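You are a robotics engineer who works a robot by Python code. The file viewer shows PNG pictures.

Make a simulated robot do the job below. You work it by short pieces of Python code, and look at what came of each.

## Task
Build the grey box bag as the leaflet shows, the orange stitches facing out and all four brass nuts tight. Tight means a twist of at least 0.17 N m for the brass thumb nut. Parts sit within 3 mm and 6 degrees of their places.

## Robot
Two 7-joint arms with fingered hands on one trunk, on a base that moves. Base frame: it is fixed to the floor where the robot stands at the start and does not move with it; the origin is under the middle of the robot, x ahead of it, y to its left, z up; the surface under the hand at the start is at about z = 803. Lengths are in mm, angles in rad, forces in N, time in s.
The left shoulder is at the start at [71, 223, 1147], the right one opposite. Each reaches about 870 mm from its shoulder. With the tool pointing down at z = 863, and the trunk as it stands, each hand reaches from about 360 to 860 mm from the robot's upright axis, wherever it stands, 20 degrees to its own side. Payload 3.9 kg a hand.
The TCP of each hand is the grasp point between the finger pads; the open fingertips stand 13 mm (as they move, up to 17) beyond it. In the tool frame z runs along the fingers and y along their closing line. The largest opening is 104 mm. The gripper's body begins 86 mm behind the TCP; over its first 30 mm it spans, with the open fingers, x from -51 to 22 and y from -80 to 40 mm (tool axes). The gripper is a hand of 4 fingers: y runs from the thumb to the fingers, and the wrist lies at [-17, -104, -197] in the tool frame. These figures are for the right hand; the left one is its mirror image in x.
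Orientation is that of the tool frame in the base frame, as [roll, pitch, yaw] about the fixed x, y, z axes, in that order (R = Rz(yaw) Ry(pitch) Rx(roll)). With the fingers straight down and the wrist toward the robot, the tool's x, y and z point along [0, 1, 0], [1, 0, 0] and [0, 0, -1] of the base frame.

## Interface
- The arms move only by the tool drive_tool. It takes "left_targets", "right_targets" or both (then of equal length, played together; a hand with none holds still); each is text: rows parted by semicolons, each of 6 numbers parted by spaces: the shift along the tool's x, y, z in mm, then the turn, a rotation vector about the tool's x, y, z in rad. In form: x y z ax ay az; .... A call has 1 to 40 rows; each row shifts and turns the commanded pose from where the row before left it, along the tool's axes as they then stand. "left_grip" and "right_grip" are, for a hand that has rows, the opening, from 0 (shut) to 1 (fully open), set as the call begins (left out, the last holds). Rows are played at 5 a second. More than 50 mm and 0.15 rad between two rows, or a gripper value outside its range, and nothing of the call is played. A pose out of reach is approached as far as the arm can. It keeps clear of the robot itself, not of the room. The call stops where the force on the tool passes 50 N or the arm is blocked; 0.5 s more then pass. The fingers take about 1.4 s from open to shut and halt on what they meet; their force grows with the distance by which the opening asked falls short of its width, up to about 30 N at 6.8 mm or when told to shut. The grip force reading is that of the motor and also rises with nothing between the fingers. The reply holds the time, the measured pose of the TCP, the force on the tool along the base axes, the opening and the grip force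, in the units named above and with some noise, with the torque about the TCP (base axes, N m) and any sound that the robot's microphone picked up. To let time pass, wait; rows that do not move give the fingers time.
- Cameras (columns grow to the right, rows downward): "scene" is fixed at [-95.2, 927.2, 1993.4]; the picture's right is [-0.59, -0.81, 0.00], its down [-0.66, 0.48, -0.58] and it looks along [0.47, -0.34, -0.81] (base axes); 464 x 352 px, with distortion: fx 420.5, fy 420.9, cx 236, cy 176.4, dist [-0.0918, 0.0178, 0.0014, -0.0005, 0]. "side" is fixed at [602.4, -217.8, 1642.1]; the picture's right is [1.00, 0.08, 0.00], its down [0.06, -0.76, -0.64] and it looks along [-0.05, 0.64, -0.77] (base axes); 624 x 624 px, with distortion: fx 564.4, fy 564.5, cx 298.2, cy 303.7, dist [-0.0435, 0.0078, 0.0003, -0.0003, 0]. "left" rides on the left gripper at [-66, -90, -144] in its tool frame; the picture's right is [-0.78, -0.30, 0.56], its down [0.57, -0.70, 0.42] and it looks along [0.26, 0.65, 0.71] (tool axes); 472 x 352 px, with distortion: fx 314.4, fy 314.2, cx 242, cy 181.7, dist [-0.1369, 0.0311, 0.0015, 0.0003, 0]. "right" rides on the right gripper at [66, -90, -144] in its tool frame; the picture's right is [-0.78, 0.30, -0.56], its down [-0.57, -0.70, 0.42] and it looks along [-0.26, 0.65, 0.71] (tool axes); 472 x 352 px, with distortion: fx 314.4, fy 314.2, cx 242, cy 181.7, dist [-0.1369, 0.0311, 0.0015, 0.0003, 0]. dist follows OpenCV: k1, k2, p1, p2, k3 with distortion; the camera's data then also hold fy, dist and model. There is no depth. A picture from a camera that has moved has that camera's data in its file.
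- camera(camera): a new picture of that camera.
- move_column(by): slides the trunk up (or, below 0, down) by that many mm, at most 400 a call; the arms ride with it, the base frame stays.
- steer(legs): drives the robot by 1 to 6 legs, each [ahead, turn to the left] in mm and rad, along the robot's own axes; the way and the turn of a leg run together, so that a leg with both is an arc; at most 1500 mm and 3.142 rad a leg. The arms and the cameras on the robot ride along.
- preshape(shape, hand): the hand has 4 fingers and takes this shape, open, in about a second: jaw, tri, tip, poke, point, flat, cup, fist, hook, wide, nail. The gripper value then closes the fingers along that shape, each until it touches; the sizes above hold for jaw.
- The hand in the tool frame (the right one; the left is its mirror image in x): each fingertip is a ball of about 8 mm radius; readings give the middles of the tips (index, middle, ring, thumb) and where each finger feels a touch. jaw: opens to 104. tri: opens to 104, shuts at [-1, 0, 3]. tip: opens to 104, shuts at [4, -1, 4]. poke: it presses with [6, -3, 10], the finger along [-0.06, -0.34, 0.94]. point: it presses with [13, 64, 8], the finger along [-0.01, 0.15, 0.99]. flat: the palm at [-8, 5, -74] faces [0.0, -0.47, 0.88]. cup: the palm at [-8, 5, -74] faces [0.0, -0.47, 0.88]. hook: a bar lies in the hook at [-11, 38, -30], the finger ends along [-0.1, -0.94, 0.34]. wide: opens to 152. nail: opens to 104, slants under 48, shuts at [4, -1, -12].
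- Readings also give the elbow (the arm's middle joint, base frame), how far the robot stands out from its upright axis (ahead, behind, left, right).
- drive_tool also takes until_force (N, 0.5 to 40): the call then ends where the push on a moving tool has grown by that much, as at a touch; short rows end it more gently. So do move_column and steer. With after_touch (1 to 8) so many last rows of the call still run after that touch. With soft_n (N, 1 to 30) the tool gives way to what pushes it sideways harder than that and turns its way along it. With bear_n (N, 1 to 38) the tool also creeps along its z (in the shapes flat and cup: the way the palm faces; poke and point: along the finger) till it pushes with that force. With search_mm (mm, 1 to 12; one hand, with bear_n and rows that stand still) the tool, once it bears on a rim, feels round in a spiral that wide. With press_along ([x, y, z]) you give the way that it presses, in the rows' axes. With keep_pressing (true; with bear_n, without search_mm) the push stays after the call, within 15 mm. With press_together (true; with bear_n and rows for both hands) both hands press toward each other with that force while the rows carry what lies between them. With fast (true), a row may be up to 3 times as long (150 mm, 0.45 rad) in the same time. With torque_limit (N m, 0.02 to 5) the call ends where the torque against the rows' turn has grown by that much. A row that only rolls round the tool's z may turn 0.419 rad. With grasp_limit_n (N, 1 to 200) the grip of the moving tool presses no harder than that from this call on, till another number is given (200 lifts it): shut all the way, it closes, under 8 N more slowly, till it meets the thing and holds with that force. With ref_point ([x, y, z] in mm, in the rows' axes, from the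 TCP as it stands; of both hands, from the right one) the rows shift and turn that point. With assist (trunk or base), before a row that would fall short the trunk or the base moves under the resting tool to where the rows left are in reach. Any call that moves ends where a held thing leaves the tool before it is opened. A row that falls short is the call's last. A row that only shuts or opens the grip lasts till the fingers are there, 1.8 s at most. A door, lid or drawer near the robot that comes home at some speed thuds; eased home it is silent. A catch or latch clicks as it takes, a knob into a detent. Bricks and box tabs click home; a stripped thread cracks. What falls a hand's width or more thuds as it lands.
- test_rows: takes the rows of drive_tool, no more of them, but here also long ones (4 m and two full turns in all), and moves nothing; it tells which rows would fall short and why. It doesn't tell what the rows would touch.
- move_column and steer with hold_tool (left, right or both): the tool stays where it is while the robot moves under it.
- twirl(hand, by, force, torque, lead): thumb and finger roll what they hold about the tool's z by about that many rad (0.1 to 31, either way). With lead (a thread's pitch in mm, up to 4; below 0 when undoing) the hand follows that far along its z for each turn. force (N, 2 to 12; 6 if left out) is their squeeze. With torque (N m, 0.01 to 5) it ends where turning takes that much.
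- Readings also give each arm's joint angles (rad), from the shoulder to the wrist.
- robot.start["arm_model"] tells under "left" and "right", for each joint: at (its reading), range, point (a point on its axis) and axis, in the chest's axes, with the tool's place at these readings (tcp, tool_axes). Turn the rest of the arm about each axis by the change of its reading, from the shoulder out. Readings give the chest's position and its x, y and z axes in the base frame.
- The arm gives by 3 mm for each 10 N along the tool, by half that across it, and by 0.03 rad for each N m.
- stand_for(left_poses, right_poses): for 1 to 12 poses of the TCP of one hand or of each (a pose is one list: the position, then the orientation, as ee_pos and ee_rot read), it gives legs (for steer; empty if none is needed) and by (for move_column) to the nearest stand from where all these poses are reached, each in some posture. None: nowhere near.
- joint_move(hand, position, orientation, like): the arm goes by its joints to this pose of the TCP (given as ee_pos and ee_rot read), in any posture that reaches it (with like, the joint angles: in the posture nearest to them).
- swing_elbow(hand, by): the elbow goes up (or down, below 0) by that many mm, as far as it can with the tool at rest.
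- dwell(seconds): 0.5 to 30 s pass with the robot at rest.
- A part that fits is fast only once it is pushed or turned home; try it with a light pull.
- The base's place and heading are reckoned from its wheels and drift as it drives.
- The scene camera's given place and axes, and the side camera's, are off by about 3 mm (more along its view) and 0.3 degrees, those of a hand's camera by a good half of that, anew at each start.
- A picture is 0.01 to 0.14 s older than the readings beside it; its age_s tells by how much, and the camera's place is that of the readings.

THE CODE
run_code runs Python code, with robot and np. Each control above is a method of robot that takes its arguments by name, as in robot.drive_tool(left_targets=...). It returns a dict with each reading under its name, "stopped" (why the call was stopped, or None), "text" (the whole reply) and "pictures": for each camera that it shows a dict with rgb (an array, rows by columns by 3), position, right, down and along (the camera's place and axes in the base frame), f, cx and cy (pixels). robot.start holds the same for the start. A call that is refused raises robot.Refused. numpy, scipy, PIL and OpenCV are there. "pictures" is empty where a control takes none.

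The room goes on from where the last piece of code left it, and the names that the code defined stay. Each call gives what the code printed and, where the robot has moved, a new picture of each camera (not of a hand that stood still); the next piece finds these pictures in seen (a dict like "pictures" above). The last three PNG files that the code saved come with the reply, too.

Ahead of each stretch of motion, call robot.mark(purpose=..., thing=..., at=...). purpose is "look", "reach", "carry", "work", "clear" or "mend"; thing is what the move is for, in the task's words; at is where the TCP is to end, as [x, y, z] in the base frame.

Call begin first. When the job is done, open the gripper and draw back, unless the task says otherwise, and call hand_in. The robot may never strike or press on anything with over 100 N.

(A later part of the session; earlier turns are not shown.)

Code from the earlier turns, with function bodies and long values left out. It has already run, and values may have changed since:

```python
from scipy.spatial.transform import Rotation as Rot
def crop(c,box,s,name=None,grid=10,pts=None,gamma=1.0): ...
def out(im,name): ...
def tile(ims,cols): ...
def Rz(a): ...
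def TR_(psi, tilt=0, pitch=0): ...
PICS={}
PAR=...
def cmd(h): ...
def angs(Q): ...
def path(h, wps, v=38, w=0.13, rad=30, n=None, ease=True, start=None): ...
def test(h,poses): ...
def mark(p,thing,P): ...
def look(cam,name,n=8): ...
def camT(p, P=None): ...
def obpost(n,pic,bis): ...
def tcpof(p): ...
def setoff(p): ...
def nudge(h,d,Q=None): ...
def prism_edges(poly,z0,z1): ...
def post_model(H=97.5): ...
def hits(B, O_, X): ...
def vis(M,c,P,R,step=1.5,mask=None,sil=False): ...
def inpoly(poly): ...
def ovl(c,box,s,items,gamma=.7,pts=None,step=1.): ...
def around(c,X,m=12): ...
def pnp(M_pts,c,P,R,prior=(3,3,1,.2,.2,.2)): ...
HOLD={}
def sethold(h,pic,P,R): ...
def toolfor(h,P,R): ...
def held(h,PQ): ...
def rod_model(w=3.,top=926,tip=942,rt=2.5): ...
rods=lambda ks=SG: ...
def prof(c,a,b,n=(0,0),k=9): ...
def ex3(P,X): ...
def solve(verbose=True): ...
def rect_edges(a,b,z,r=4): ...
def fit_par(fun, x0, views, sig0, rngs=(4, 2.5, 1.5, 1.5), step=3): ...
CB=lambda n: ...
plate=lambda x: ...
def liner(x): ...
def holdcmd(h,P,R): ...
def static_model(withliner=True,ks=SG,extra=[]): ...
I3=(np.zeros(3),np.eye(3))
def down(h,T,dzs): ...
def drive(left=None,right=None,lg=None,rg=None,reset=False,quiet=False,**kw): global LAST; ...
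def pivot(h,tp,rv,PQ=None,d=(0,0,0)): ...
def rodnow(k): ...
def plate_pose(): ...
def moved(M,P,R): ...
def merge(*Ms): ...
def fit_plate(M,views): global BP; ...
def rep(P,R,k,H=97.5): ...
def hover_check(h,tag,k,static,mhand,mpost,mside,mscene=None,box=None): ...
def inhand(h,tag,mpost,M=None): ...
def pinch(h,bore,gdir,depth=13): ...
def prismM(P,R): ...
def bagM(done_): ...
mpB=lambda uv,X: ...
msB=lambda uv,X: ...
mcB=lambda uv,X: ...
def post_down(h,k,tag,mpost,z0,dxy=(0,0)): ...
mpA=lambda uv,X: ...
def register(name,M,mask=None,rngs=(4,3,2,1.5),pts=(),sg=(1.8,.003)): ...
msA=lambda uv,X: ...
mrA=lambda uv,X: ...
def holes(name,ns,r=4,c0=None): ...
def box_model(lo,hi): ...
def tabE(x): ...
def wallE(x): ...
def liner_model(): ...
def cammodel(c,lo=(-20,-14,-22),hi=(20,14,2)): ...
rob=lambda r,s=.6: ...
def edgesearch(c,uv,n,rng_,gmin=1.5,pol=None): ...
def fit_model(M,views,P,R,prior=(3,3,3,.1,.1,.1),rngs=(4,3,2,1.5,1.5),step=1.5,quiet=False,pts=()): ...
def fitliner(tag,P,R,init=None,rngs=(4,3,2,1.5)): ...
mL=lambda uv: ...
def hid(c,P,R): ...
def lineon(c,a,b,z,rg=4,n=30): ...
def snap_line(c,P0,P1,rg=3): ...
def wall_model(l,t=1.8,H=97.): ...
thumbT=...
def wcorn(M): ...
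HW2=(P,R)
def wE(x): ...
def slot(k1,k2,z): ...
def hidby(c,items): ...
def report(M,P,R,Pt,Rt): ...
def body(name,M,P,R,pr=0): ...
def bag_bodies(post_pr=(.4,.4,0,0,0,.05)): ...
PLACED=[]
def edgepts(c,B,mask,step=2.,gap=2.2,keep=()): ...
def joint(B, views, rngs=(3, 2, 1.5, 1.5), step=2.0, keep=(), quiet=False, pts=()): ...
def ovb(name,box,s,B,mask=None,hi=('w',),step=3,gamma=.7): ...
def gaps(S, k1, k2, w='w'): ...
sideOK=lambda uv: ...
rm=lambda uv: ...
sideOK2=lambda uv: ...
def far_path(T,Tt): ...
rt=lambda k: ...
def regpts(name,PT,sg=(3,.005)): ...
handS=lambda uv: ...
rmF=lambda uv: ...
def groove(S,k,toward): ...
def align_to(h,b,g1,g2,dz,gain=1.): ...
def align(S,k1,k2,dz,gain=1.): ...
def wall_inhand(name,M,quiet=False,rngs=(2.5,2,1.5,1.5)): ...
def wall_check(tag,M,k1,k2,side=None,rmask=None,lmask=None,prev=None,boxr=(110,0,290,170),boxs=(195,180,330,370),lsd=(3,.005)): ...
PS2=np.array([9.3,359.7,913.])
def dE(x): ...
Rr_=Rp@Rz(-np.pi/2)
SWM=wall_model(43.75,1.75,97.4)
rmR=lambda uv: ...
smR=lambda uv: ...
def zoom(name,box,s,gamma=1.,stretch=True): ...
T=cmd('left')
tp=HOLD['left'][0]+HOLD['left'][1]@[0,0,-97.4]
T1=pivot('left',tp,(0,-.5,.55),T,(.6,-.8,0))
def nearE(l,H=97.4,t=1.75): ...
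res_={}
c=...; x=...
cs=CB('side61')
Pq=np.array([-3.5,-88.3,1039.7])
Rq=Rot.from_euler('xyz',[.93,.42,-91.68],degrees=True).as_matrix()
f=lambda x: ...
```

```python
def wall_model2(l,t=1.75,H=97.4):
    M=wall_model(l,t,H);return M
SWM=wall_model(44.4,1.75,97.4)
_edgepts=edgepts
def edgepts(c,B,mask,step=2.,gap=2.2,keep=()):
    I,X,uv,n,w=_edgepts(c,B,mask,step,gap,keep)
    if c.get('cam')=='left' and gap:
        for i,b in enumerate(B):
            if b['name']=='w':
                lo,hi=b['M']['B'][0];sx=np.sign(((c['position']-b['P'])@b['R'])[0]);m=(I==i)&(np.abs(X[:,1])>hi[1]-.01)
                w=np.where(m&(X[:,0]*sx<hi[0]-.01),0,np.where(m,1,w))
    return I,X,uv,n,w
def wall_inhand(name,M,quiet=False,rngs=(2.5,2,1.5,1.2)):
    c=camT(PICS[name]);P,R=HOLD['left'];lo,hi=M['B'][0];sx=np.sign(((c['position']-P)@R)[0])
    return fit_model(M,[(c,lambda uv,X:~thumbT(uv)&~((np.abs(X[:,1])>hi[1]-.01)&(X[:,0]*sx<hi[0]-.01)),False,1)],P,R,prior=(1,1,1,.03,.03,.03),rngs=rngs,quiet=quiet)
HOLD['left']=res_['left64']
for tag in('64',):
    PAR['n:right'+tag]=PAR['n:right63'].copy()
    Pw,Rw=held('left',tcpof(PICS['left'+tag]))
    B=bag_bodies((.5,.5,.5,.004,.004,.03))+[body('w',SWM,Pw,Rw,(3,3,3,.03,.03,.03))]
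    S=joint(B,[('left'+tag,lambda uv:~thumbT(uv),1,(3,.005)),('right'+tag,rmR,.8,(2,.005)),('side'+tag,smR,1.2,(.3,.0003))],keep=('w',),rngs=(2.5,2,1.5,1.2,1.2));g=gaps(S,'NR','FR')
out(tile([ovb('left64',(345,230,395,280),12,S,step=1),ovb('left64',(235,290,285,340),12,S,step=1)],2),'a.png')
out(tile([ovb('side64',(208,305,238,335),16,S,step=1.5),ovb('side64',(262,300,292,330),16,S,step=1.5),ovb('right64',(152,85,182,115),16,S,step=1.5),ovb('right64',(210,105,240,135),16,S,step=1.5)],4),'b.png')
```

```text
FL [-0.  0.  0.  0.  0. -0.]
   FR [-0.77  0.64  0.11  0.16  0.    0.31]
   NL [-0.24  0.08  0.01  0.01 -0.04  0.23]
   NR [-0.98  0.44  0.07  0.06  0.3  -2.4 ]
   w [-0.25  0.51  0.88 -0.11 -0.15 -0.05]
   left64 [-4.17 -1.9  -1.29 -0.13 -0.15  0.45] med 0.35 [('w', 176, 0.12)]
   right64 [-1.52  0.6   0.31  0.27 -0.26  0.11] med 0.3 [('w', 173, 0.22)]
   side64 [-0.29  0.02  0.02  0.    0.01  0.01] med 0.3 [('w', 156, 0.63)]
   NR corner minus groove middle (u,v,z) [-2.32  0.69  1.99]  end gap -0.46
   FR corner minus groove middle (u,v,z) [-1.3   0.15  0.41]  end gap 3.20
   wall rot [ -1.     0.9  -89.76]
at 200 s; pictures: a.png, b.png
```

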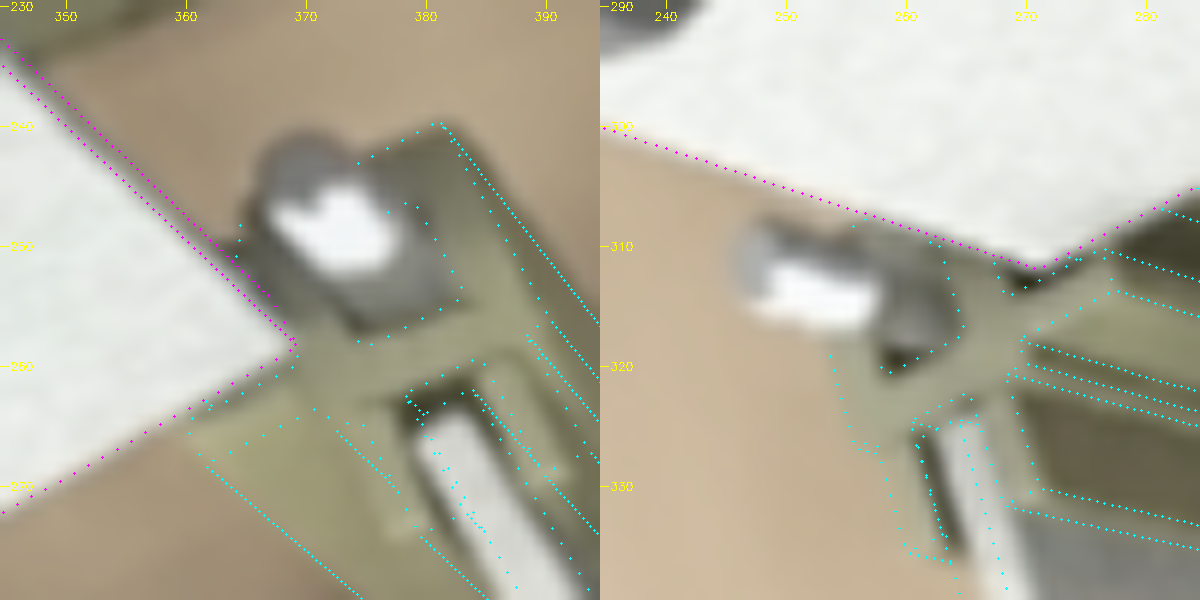

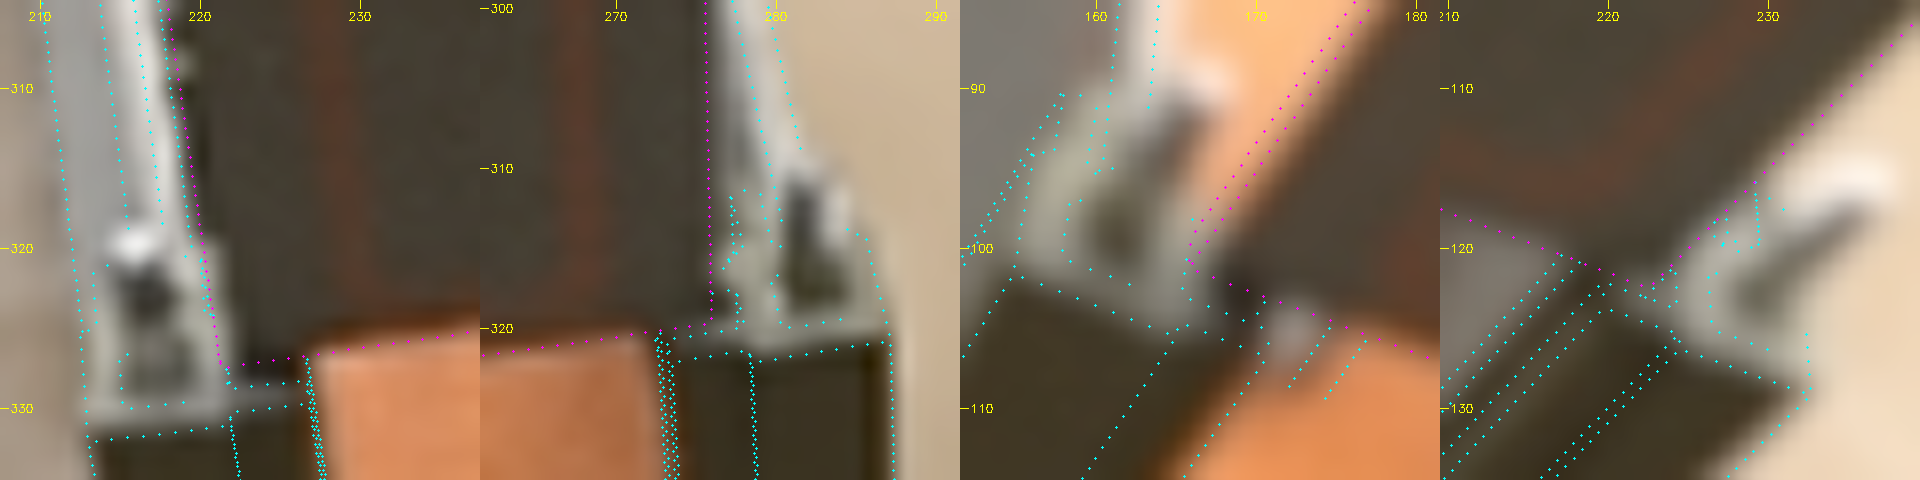

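```python
def corner_tp(s,M):
    lo,hi=M['B'][0];return HOLD['left'][0]+HOLD['left'][1]@[0,s*hi[1],lo[2]]
T=cmd('left');tpF=corner_tp(1,SWM);print('FR corner by cmd',T[0]+T[1]@tpF)
Ta=pivot('left',tpF,(0,1.3,0),T,(0,0,.3));Tb=pivot('left',tpF,(0,2.4,.5),T,(1.0,0,-.3));Tc=pivot('left',tpF,(-.4,2.8,.8),T,(1.5,0,-1.5))
mark('mend','short grey wall',Tc[0])
r=drive(left=[Ta,Tb,Tc],until_force=2.5)
PAR['n:right64']=PAR['n:right63'].copy()
S,g=wall_check('65',SWM,'NR','FR',side=smR,rmask=rmR,prev='64',boxs=(195,200,330,390))
out(tile([zoom('left65',(345,230,395,280),12,.8),zoom('left65',(240,290,290,340),12,.8)],2),'b.png')
out(tile([zoom('side65',(208,305,238,335),16,.6),zoom('side65',(262,300,292,330),16,.6),zoom('right65',(152,85,182,115),16,.6),zoom('right65',(210,105,240,135),16,.6)],4),'c.png')
```

```text
FR corner by cmd [ 44.52 -83.6  925.29]
L t 200.7 P [   8.1  -89.1 1015.6] ang [-87.03  -3.21  -3.24] dP [-1.1 -0.8 -0.7] dR [ 0.16  0.04 -0.04] F [ 0.6  1.  -0.4] M [-0.01  0.    0.01] w 0.0 g 14.0 
   q [0.728, 0.707, -1.169, 1.881, 1.22, -0.827, -0.361] elb [-153.  324. 1269.] tips [[-6.8, 6.4, 3.7], [10.4, 7.3, 2.4], [30.1, -4.3, -64.5], [0.9, -9.2, 2.9]]
   >> left_touch: [[-7.0, 0.6, 4.3], [10.8, 1.4, 3.2], -, [0.1, -3.3, 2.1]]
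   >> left joints allow a turn about the tool's z of: [2.967, -2.269]
in hand change [-0.3  -0.25 -0.07] [-0.72  1.23 -0.34]
   FL [-0.    0.    0.    0.    0.   -0.02]
   FR [-0.34  0.39  0.    0.    0.    0.59]
   NL [0.19 0.06 0.   0.   0.   0.31]
   NR [ 0.04  0.41  0.    0.    0.   -6.31]
   w [-0.62 -1.57 -0.17  0.19 -0.19 -0.6 ]
   left65 [-3.98 -2.76 -0.93  0.08 -0.33 -0.29] med 0.44 [('w', 196, 0.14)]
   right65 [-0.58  0.33  1.61  0.21 -0.16  0.13] med 0.46 [('w', 188, 0.2)]
   side65 [-0.03  0.16  0.04  0.01  0.    0.  ] med 0.31 [('w', 209, 0.42)]
   NR corner minus groove middle (u,v,z) [-0.32 -0.79  4.76]  end gap 1.68
   FR corner minus groove middle (u,v,z) [ 1.14 -0.61  0.61]  end gap 0.77
   wall rot [ -2.81   0.14 -88.95]
at 201 s; pictures: scene, left, side, a.png, b.png, c.png
```

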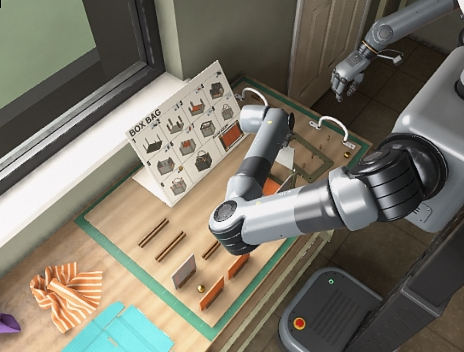

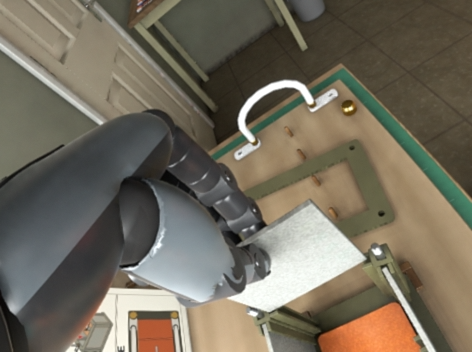

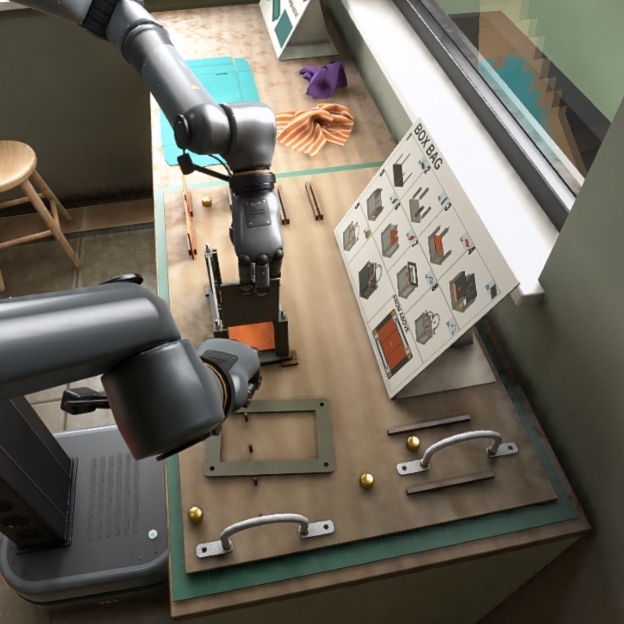

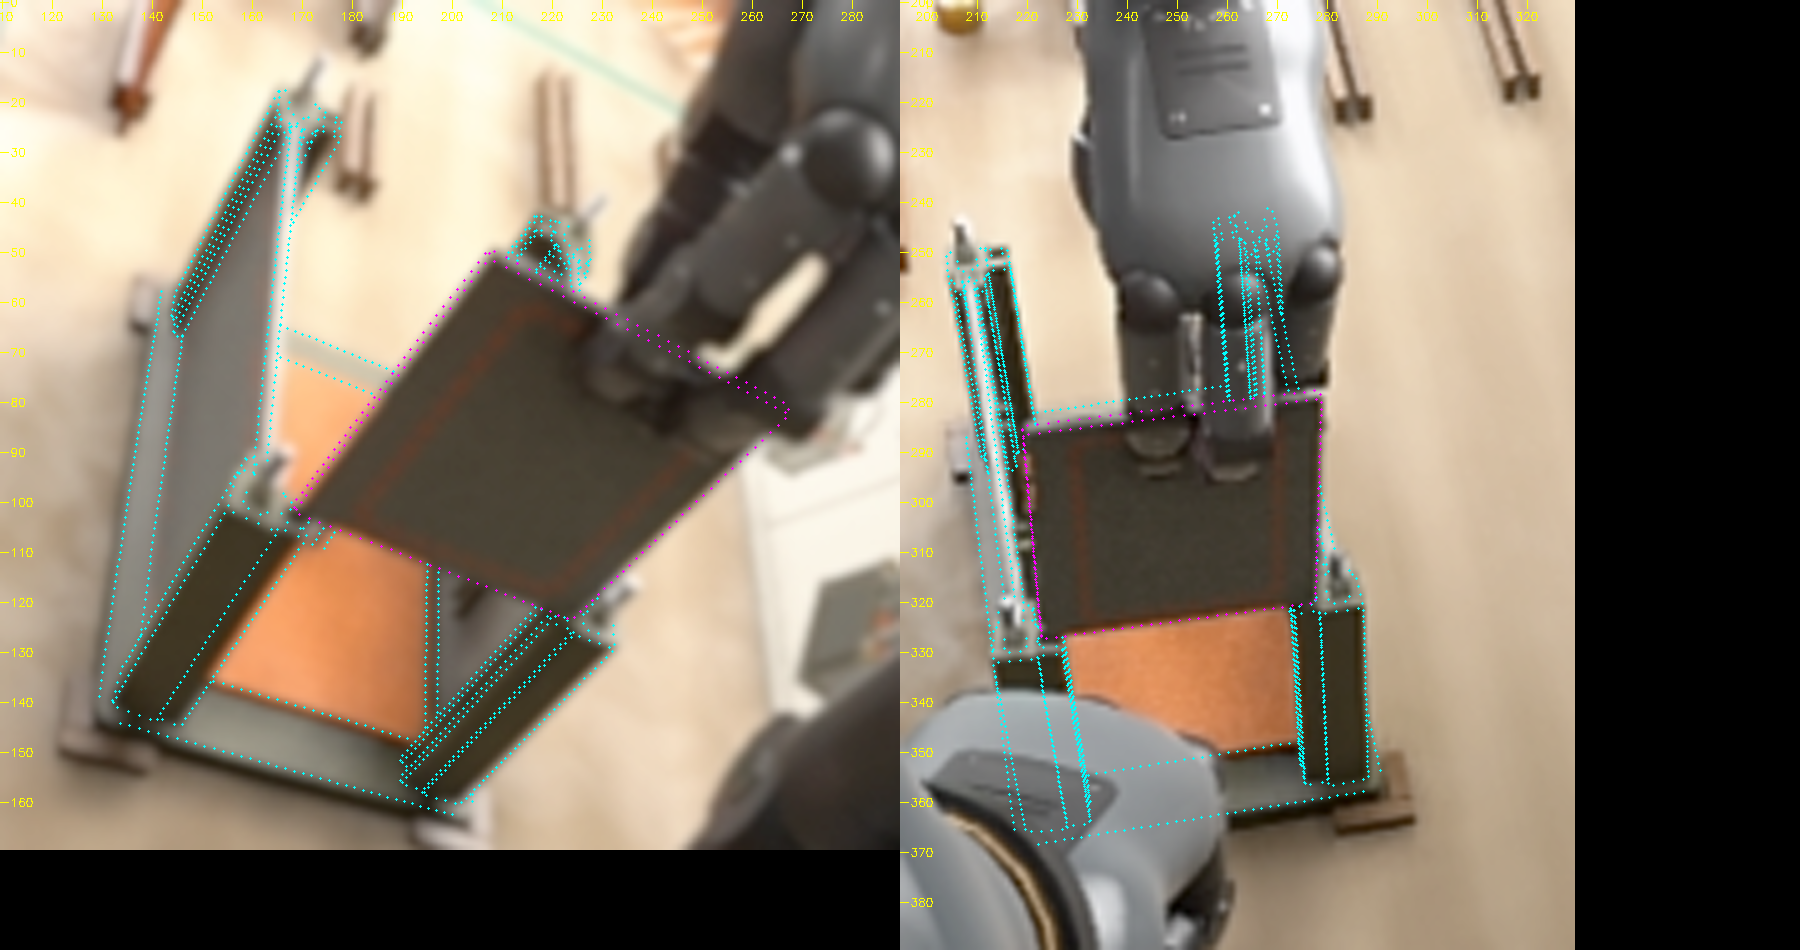

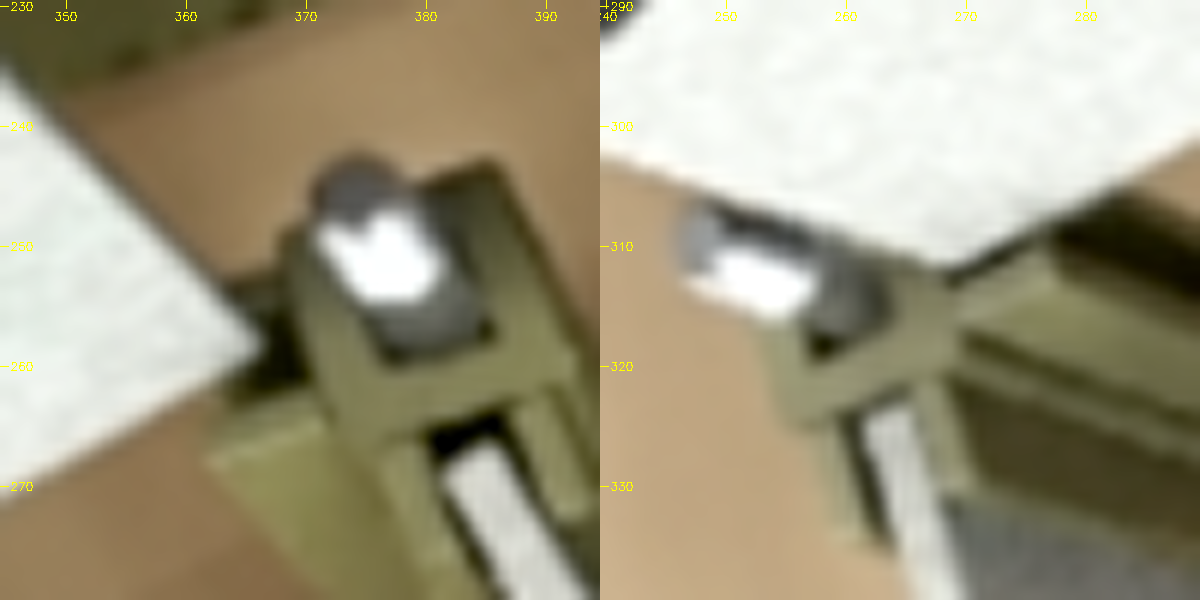

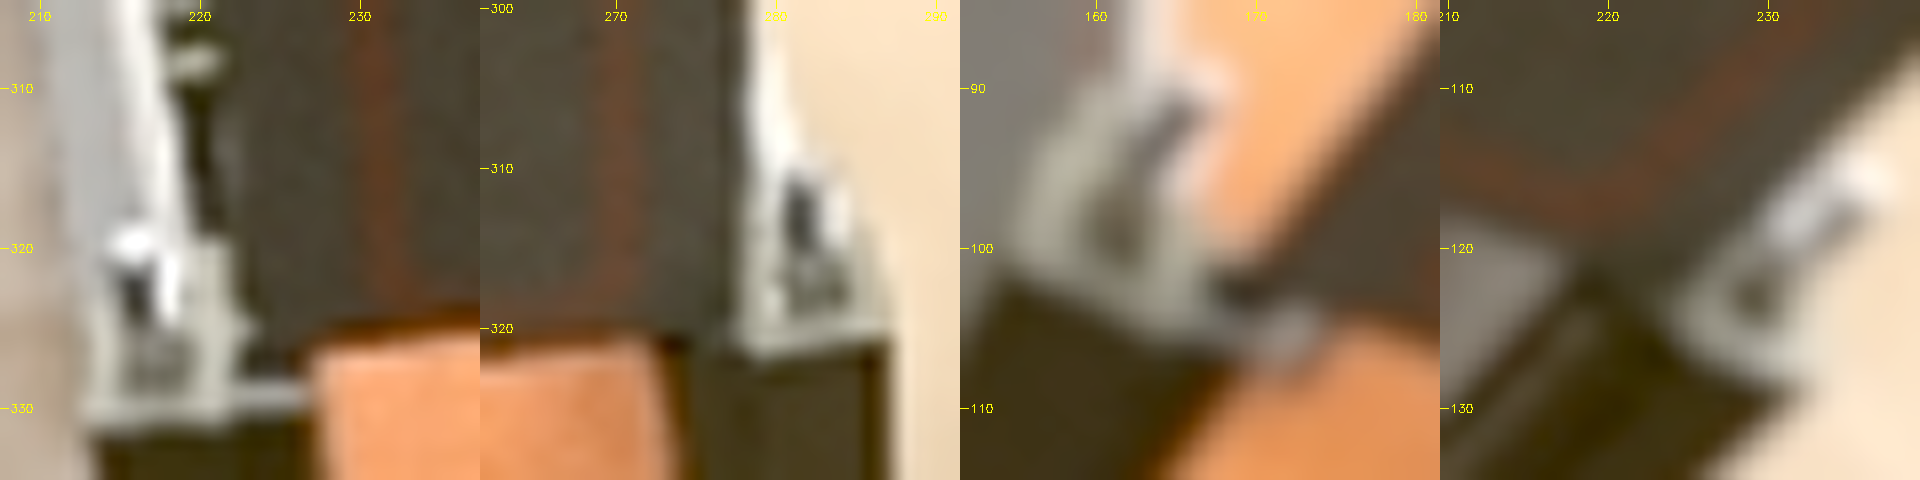

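```python
T=cmd('left');tpF=corner_tp(1,SWM)
Ta=pivot('left',tpF,(0,0,0),T,(-.2,.3,2.2));Tb=pivot('left',tpF,(0,0,0),T,(-.6,.9,2.2))
r=drive(left=[Ta,Tb,(Tb[0]-[0,0,1.5],Tb[1]),(Tb[0]-[0,0,3],Tb[1]),(Tb[0]-[0,0,4.5],Tb[1])],until_force=2)
S,g=wall_check('66',SWM,'NR','FR',side=smR,rmask=rmR,prev='65',boxs=(195,200,330,390))
out(tile([zoom('left66',(345,230,395,280),12,.8),zoom('left66',(240,290,290,340),12,.8)],2),'b.png')
out(tile([zoom('side66',(208,305,238,335),16,.6),zoom('side66',(262,300,292,330),16,.6),zoom('right66',(152,85,182,115),16,.6),zoom('right66',(210,105,240,135),16,.6)],4),'c.png')
```

```text
L t 202.0 P [   6.9  -86.8 1014.2] ang [-87.03  -3.21  -3.24] dP [-1.6  0.6  0.2] dR [ 0.16  0.04 -0.04] F [ 0.3 -1.1 -0.2] M [-0.    0.03 -0.01] w 0.0 g 14.1 
   q [0.724, 0.709, -1.171, 1.878, 1.218, -0.824, -0.367] elb [-151.  326. 1267.] tips [[-6.8, 6.4, 3.7], [10.4, 7.3, 2.4], [30.1, -4.3, -64.5], [0.9, -9.2, 2.9]]
   >> left_touch: [[-7.5, 0.4, 3.5], [11.1, 1.3, 3.1], -, [0.6, -3.7, 3.0]]
   >> left joints allow a turn about the tool's z of: [2.967, -2.269]
in hand change [-0.01 -0.07 -0.07] [-0.16 -0.13  0.08]
   FL [-0.    0.    0.    0.    0.   -0.03]
   FR [-0.31  0.42  0.    0.    0.   -0.16]
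   NL [0.15 0.06 0.   0.   0.   0.28]
   NR [ 0.02  0.48  0.    0.    0.   -5.66]
   w [ 0.35  0.47  1.35  0.04 -0.02  0.12]
   left66 [-3.95 -2.39  0.62  0.14 -0.36 -0.21] med 0.39 [('w', 195, 0.16)]
   right66 [-0.4   0.34  1.55  0.22 -0.12  0.13] med 0.48 [('w', 183, 0.22)]
   side66 [-0.06  0.13  0.02  0.01  0.    0.01] med 0.3 [('w', 207, 0.36)]
   NR corner minus groove middle (u,v,z) [-0.7  -0.11  2.51]  end gap 1.23
   FR corner minus groove middle (u,v,z) [ 0.72  0.04 -1.97]  end gap 1.18
   wall rot [ -3.03   0.04 -88.97]
at 202 s; pictures: scene, side, a.png, b.png, c.png
```

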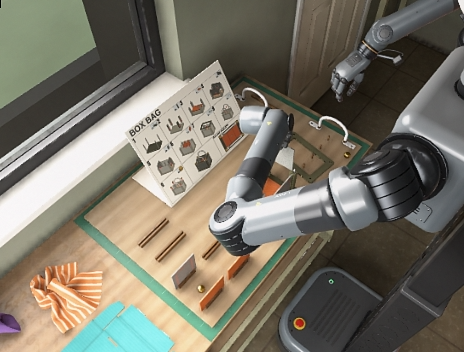

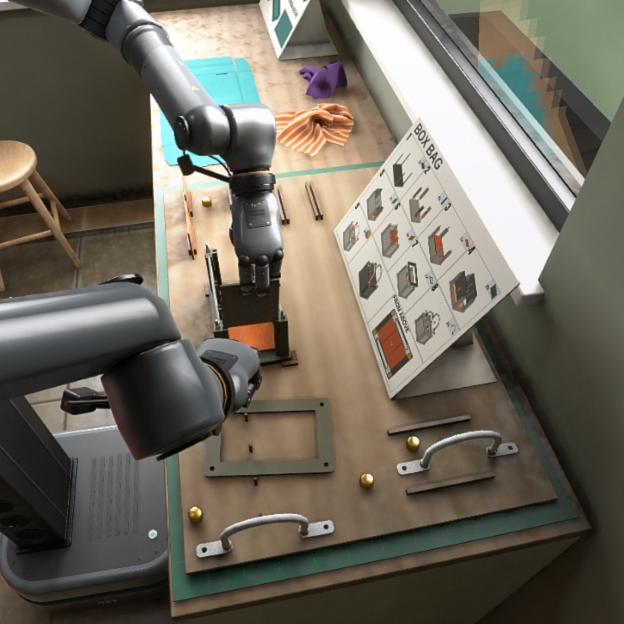

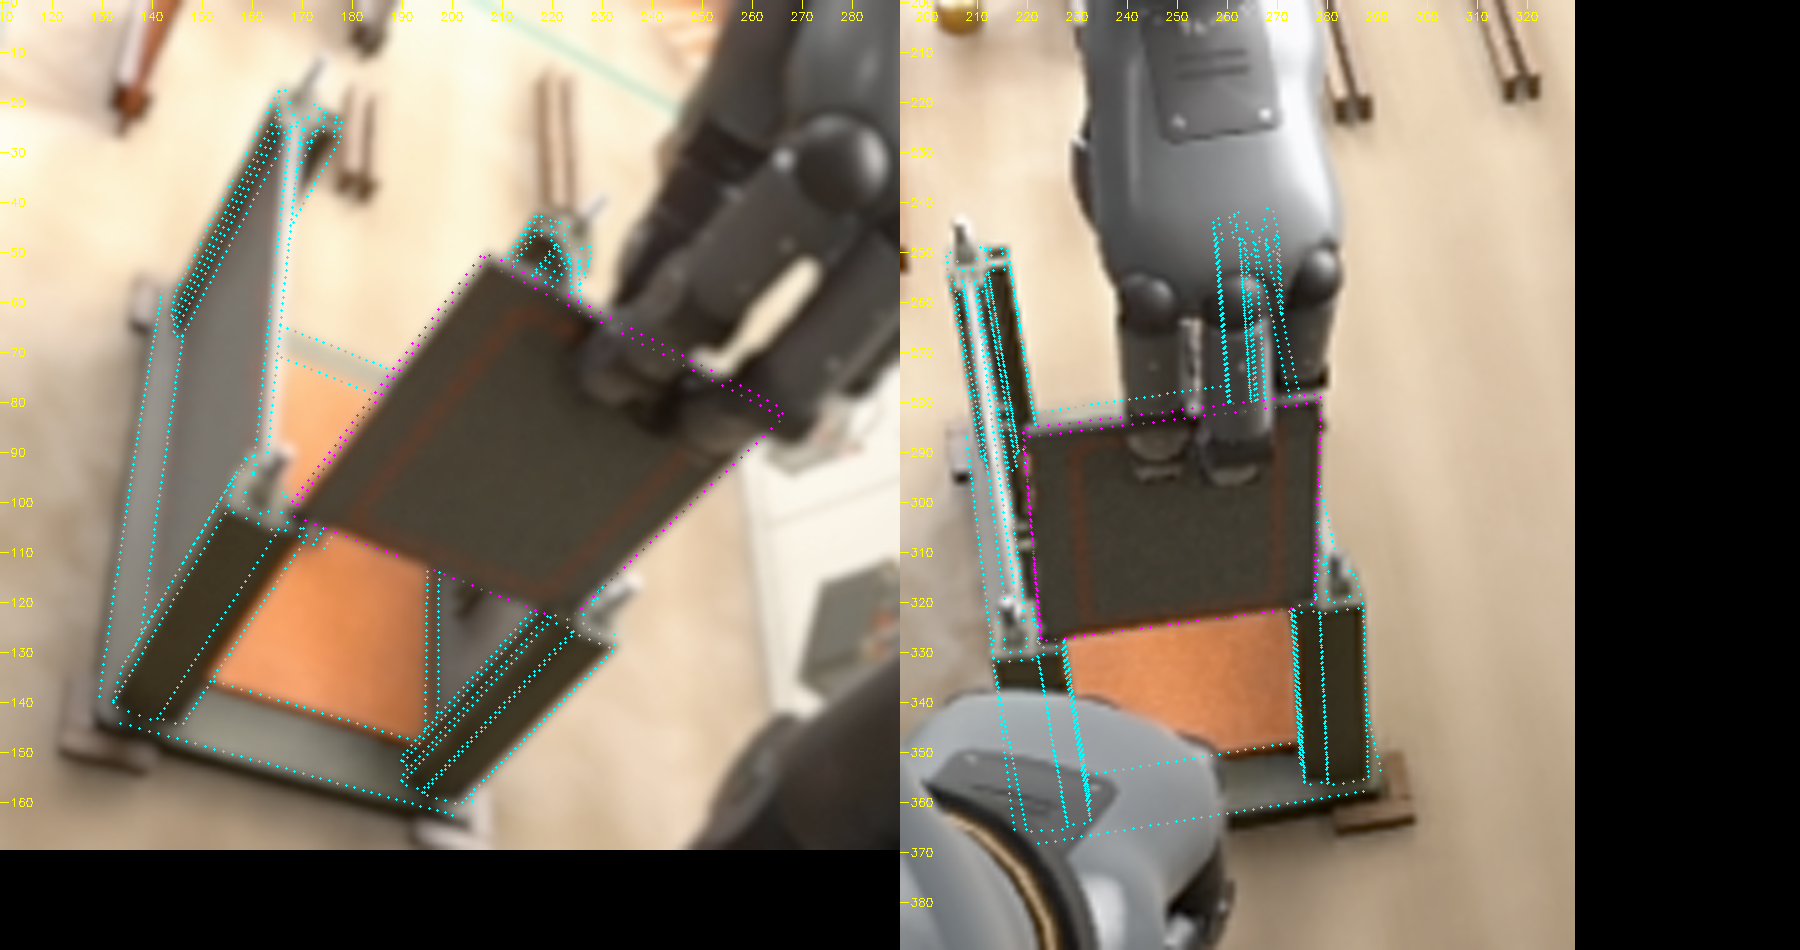

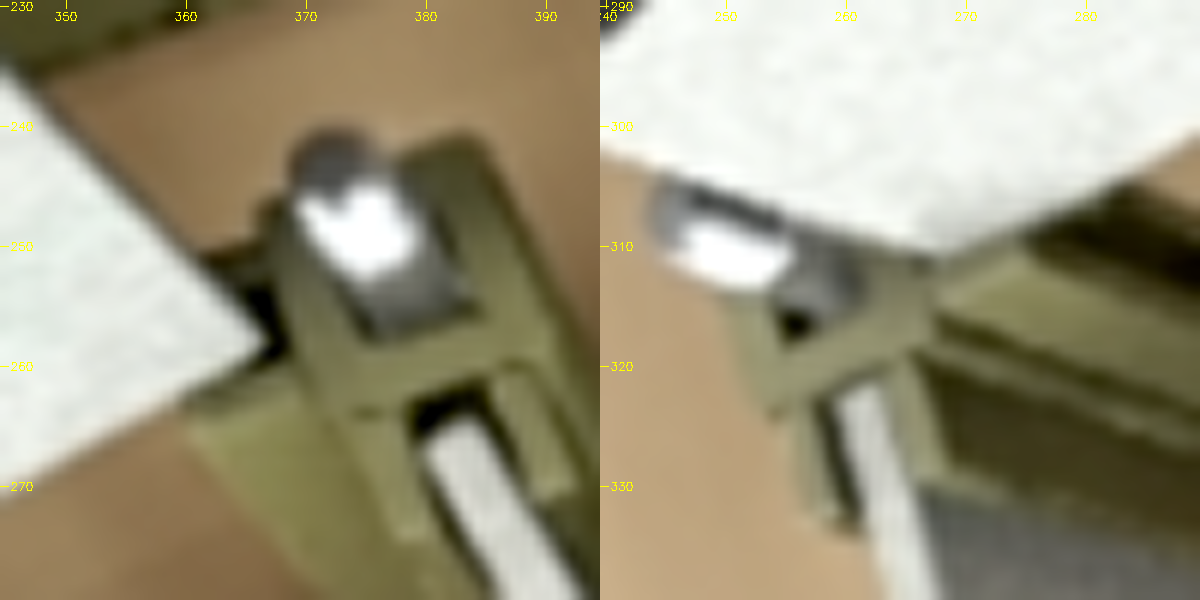

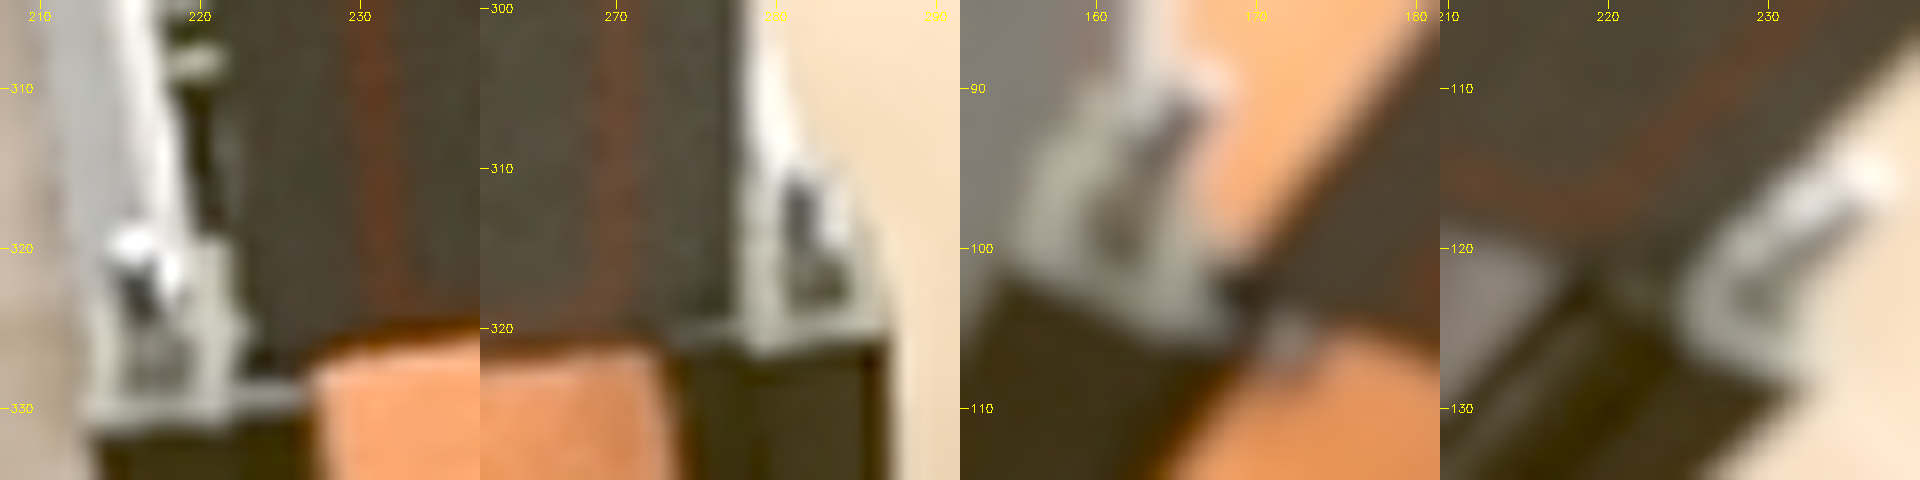

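```python
T=cmd('left');tpF=corner_tp(1,SWM)
ps=[pivot('left',tpF,(0,-a,0),T,(.2*a/3,0,-z)) for a,z in[(.6,.6),(1.3,1.2),(2.0,2),(2.6,3),(3.0,4.5),(3.0,7)]]
mark('carry','short grey wall',ps[-1][0]-[0,0,88])
r=drive(left=ps,until_force=2)
S,g=wall_check('67',SWM,'NR','FR',side=smR,rmask=rmR,prev='66',boxs=(195,200,330,390))
out(tile([zoom('left67',(340,220,400,280),10,.8),zoom('left67',(230,280,290,340),10,.8)],2),'b.png')
```

```text
L t 203.7 P [   2.6  -87.6 1002. ] ang [-87.26  -0.23  -3.59] dP [-1.4 -0.2 -2.9] dR [-0.04  0.04 -0.08] F [ 0.1  0.4 -0.8] M [-0.02 -0.01 -0.01] w 0.0 g 14.4 
   q [0.691, 0.71, -1.196, 1.899, 1.119, -0.785, -0.342] elb [-161.  327. 1262.] tips [[-6.8, 6.4, 3.7], [11.7, 6.1, 3.4], [30.1, -4.3, -64.5], [0.4, -9.5, 3.3]]
   >> left_touch: [[-6.8, 0.2, 3.5], [10.8, 0.7, 2.8], -, [0.2, -4.3, 2.6]]
   >> left joints allow a turn about the tool's z of: [3.142, -2.094]
in hand change [-0.3   0.09  0.08] [ 0.15  0.39 -0.87]
   FL [ 0.   -0.    0.    0.    0.    0.03]
   FR [-0.4   0.74  0.    0.    0.   -0.71]
   NL [-0.06  0.05  0.    0.    0.    0.22]
   NR [-0.83  0.39  0.    0.    0.   -8.68]
   w [ 1.73 -1.23 -0.14  0.05  0.12  0.71]
   left67 [-2.71 -3.15  1.51  0.03 -0.27  0.29] med 0.34 [('w', 181, 0.2)]
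   right67 [-1.28  0.39  0.83  0.27 -0.18  0.07] med 0.35 [('w', 191, 0.31)]
   side67 [-0.21  0.08  0.08  0.01  0.01  0.01] med 0.28 [('w', 173, 0.45)]
   NR corner minus groove middle (u,v,z) [  0.22  -0.32 -10.26]  end gap 2.21
   FR corner minus groove middle (u,v,z) [  0.86   1.14 -10.13]  end gap 1.06
   wall rot [  0.09   0.18 -87.35]
at 204 s; pictures: scene, left, side, a.png, b.png
```

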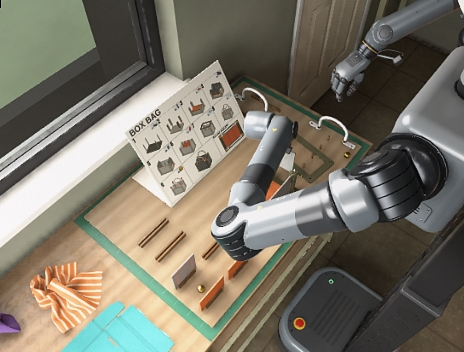

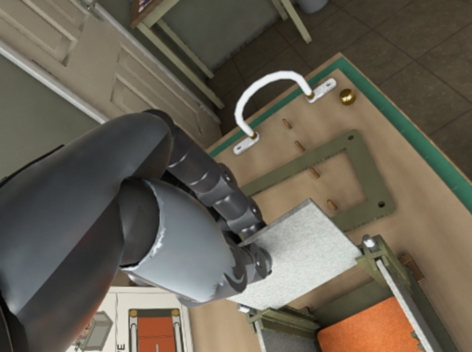

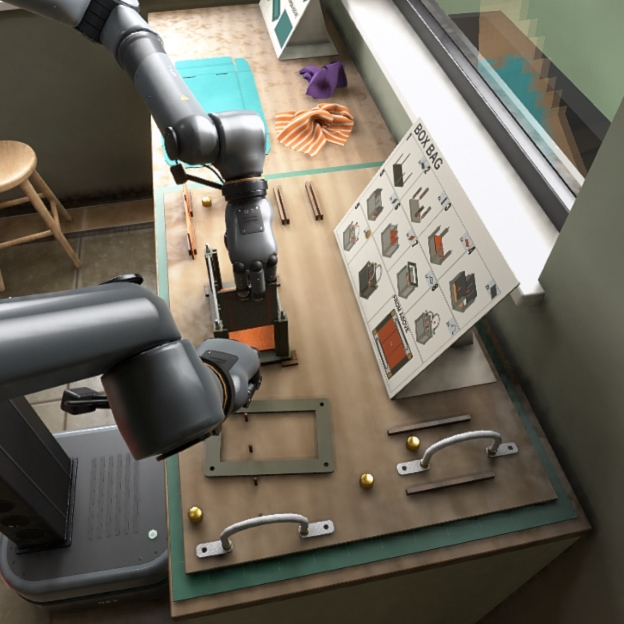

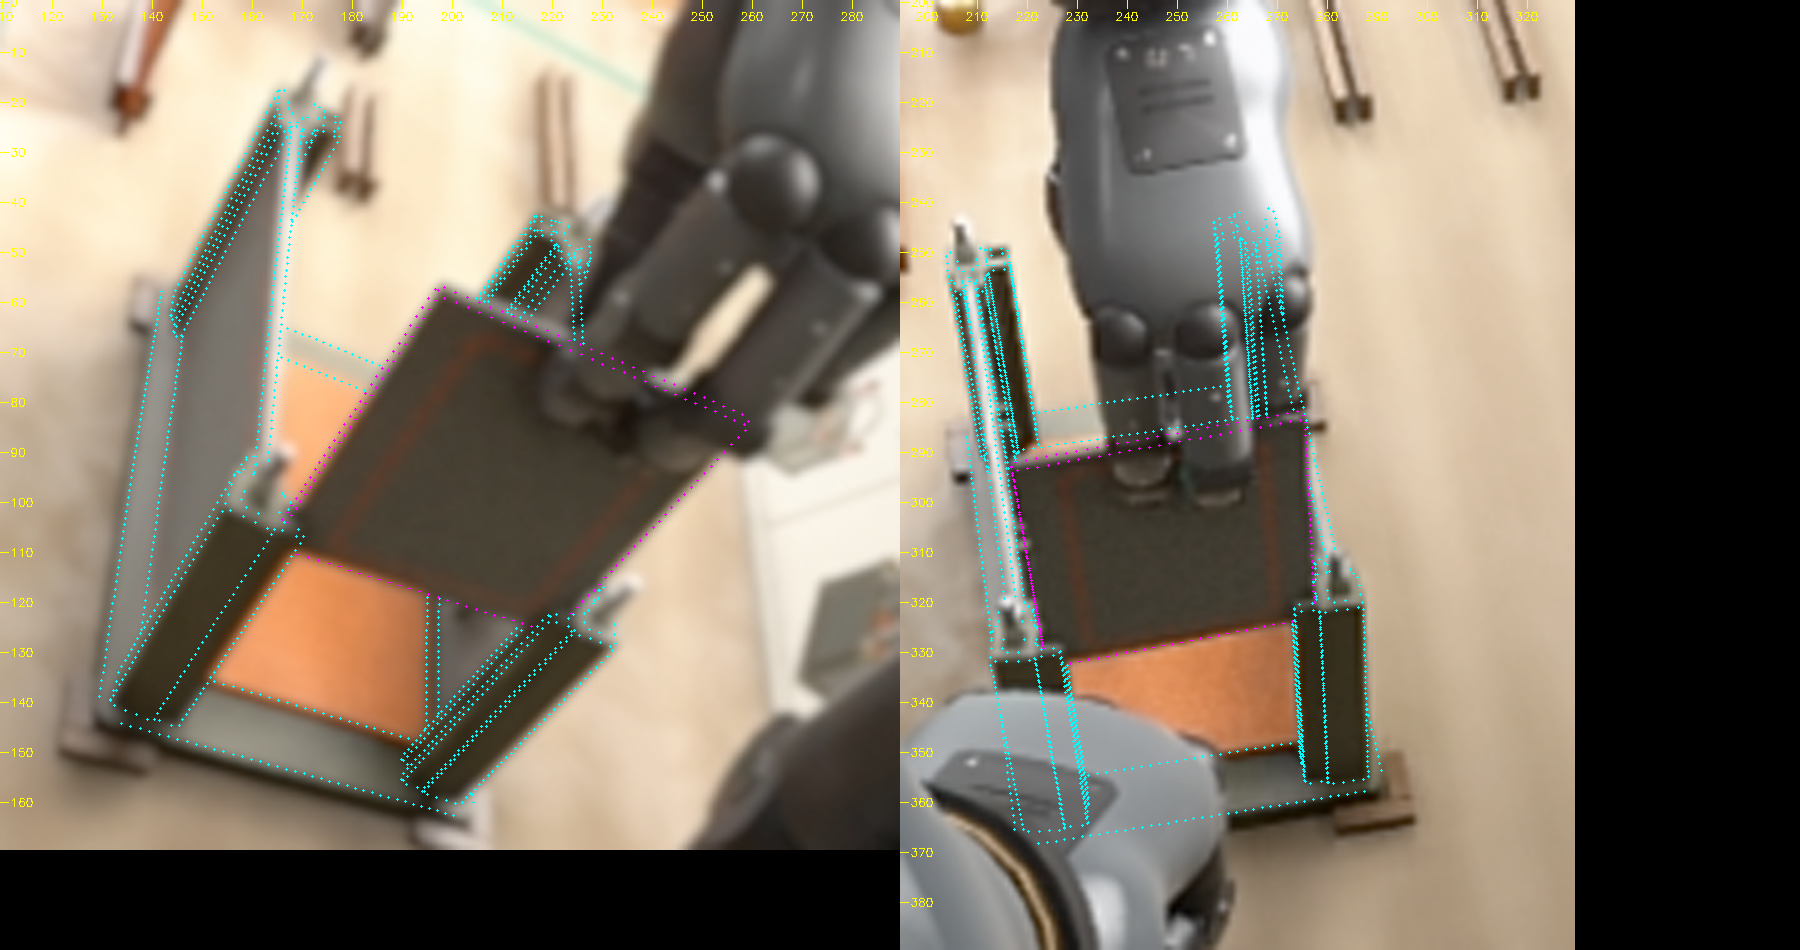

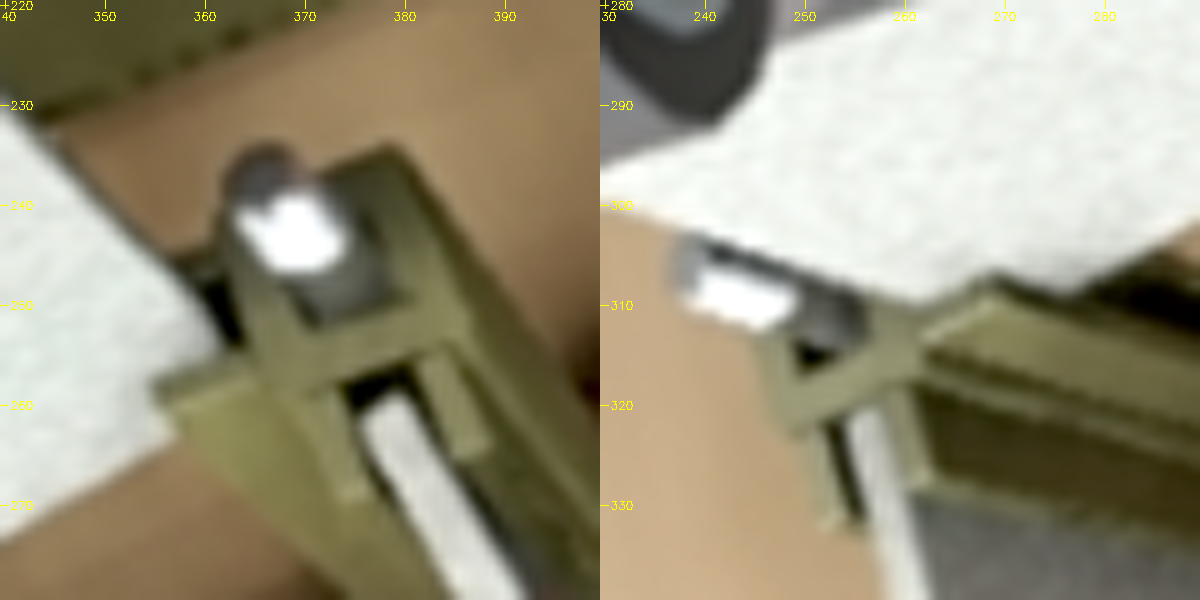

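```python
T=cmd('left');T1=pivot('left',HOLD['left'][0],(0,0,-1.0),T,(-.5,-.2,0))
ps=down('left',T1,[5,15,30,45,60,73,81,85,87,89,91,93,95])
r=drive(left=ps,until_force=4)
for cam in('left','right','side'):look(cam,cam+'68',6)
for cam in('left','right'):PAR['n:'+cam+'68']=PAR['n:'+cam+'67'].copy()
print(held('left',tcpof(PICS['left68']))[0])
out(tile([crop(CB('left68'),(130,60,472,352),3,gamma=.8),crop(CB('right68'),(110,0,290,170),5,gamma=.7)],2),'a.png')
```

```text
L t 208.5 P [  2.4 -87.6 914.8] ang [-88.23  -0.29  -3.41] dP [-1.1  0.   0. ] dR [ 0.13  0.11 -0.06] F [-0.6  0.9  2.5] M [ 0.01  0.04 -0.03] w 0.0 g 13.5 
   q [0.642, 0.588, -1.269, 1.648, 1.154, -0.663, -0.529] elb [-170.  299. 1233.] tips [[-6.6, 4.5, 4.0], [11.7, 6.1, 3.4], [30.1, -4.3, -64.5], [0.4, -9.5, 3.3]]
   >> left_touch: [[-6.6, -0.6, 3.4], [11.5, 0.5, 1.6], -, [-0.2, -4.0, 2.9]]
   >> left joints allow a turn about the tool's z of: [2.967, -1.745]
   >> stopped in row 12 (left hand): the force on the tool changed by as much as was asked; the commanded pose now lies on the row's line, as far along as the tool got
[  1.32 -87.56 925.84]
at 209 s; pictures: scene, left, side
```

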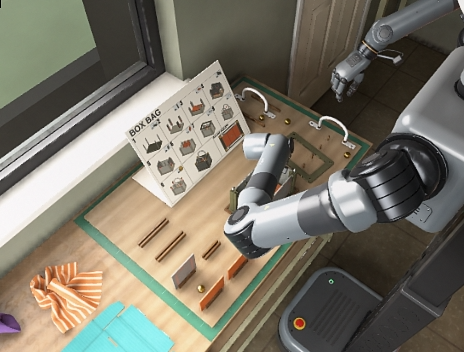

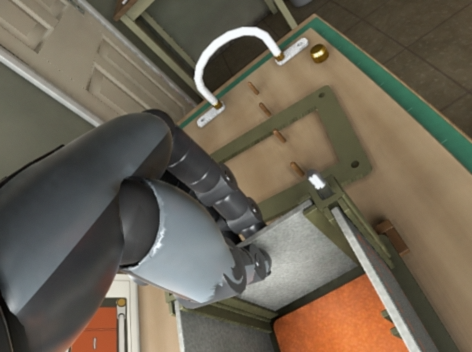

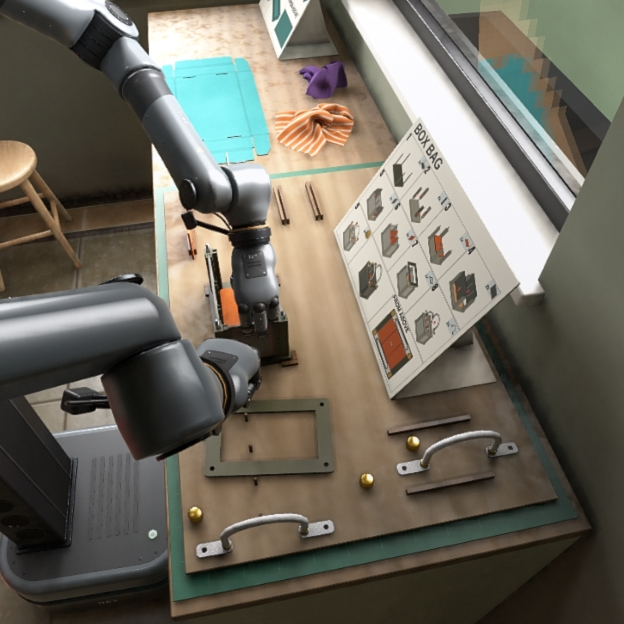

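```python
PLACED.append(body('wR',SWM,slot('NR','FR',924.4),Rr_))
T=cmd('left')
mark('clear','short grey wall',T[0]+[0,0,70])
r=drive(left=[T],lg=.26,quiet=True)
Tg=(np.array([10.5,359.5,901.5]),TR_(0))
ps=path('left',[(T[0]+[0,0,68],T[1]),(np.r_[Tg[0][:2]-[0,15],975],Tg[1]),(Tg[0]+[0,0,35],Tg[1]),Tg],v=42,rad=[20,25,15,10]);test('left',ps)
for p in ps:print(p[0].round(0),angs(p[1])[0].round(0),end='; ')
mark('reach','short grey wall',Tg[0])
r=drive(left=ps)
for cam in('left','right','side'):look(cam,cam+'69',6)
print(tcpof(PICS['left69'])[0])
B=[body('w',SWM,PS2,np.eye(3))]
out(tile([ovb('left69',(150,100,472,352),3,B),ovb('side69',(190,110,280,240),7,B)],2),'a.png')
out(tile([ovb('right69',(110,0,260,170),6,bag_bodies(),hi=('wR',)),crop(CB('side69'),(195,230,300,370),7,gamma=.7)],2),'b.png')
```

```text
every row is in reach
left fingertips at the last pose, as now bent (base frame): [[383.0, 765.0, 899.0], [378.0, 784.0, 899.0], [345.0, 795.0, 958.0], [338.0, 761.0, 900.0]]
[  3. -88. 930.] -88.0; [  3. -88. 961.] -88.0; [  4. -72. 982.] -85.0; [  4. -37. 982.] -78.0; [  5.  -2. 981.] -71.0; [  5.  33. 981.] -64.0; [  6.  67. 980.] -57.0; [  7. 102. 979.] -49.0; [  7. 137. 979.] -42.0; [  8. 172. 978.] -35.0; [  8. 206. 977.] -28.0; [  9. 241. 977.] -21.0; [  9. 276. 976.] -14.0; [ 10. 311. 976.] -7.0; [ 10. 343. 970.] -1.0; [ 10. 358. 939.] 0.0; [ 10. 360. 914.] 0.0; [ 10. 360. 902.] 0.0; L t 214.2 P [  8.8 357.2 901.8] ang [-0.24  0.23 -0.26] dP [-1.7 -2.3  0.3] dR [ 0.23 -0.26 -0.24] F [ 0.7 -0.7  0.3] M [-0.01 -0.02  0.  ] w 25.7 g 0.1 
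   q [-0.297, 0.958, -0.429, 1.751, 0.284, -0.506, 0.721] elb [-407.  415. 1255.] tips [[-9.6, 20.7, 3.9], [11.5, 20.5, 4.4], [30.2, -7.2, -54.0], [-0.6, -23.1, 2.8]]
   >> left joints allow a turn about the tool's z of: [0.524, -3.316]
[  9.01 357.57 899.87]
at 214 s; pictures: scene, left, side, a.png, b.png
```

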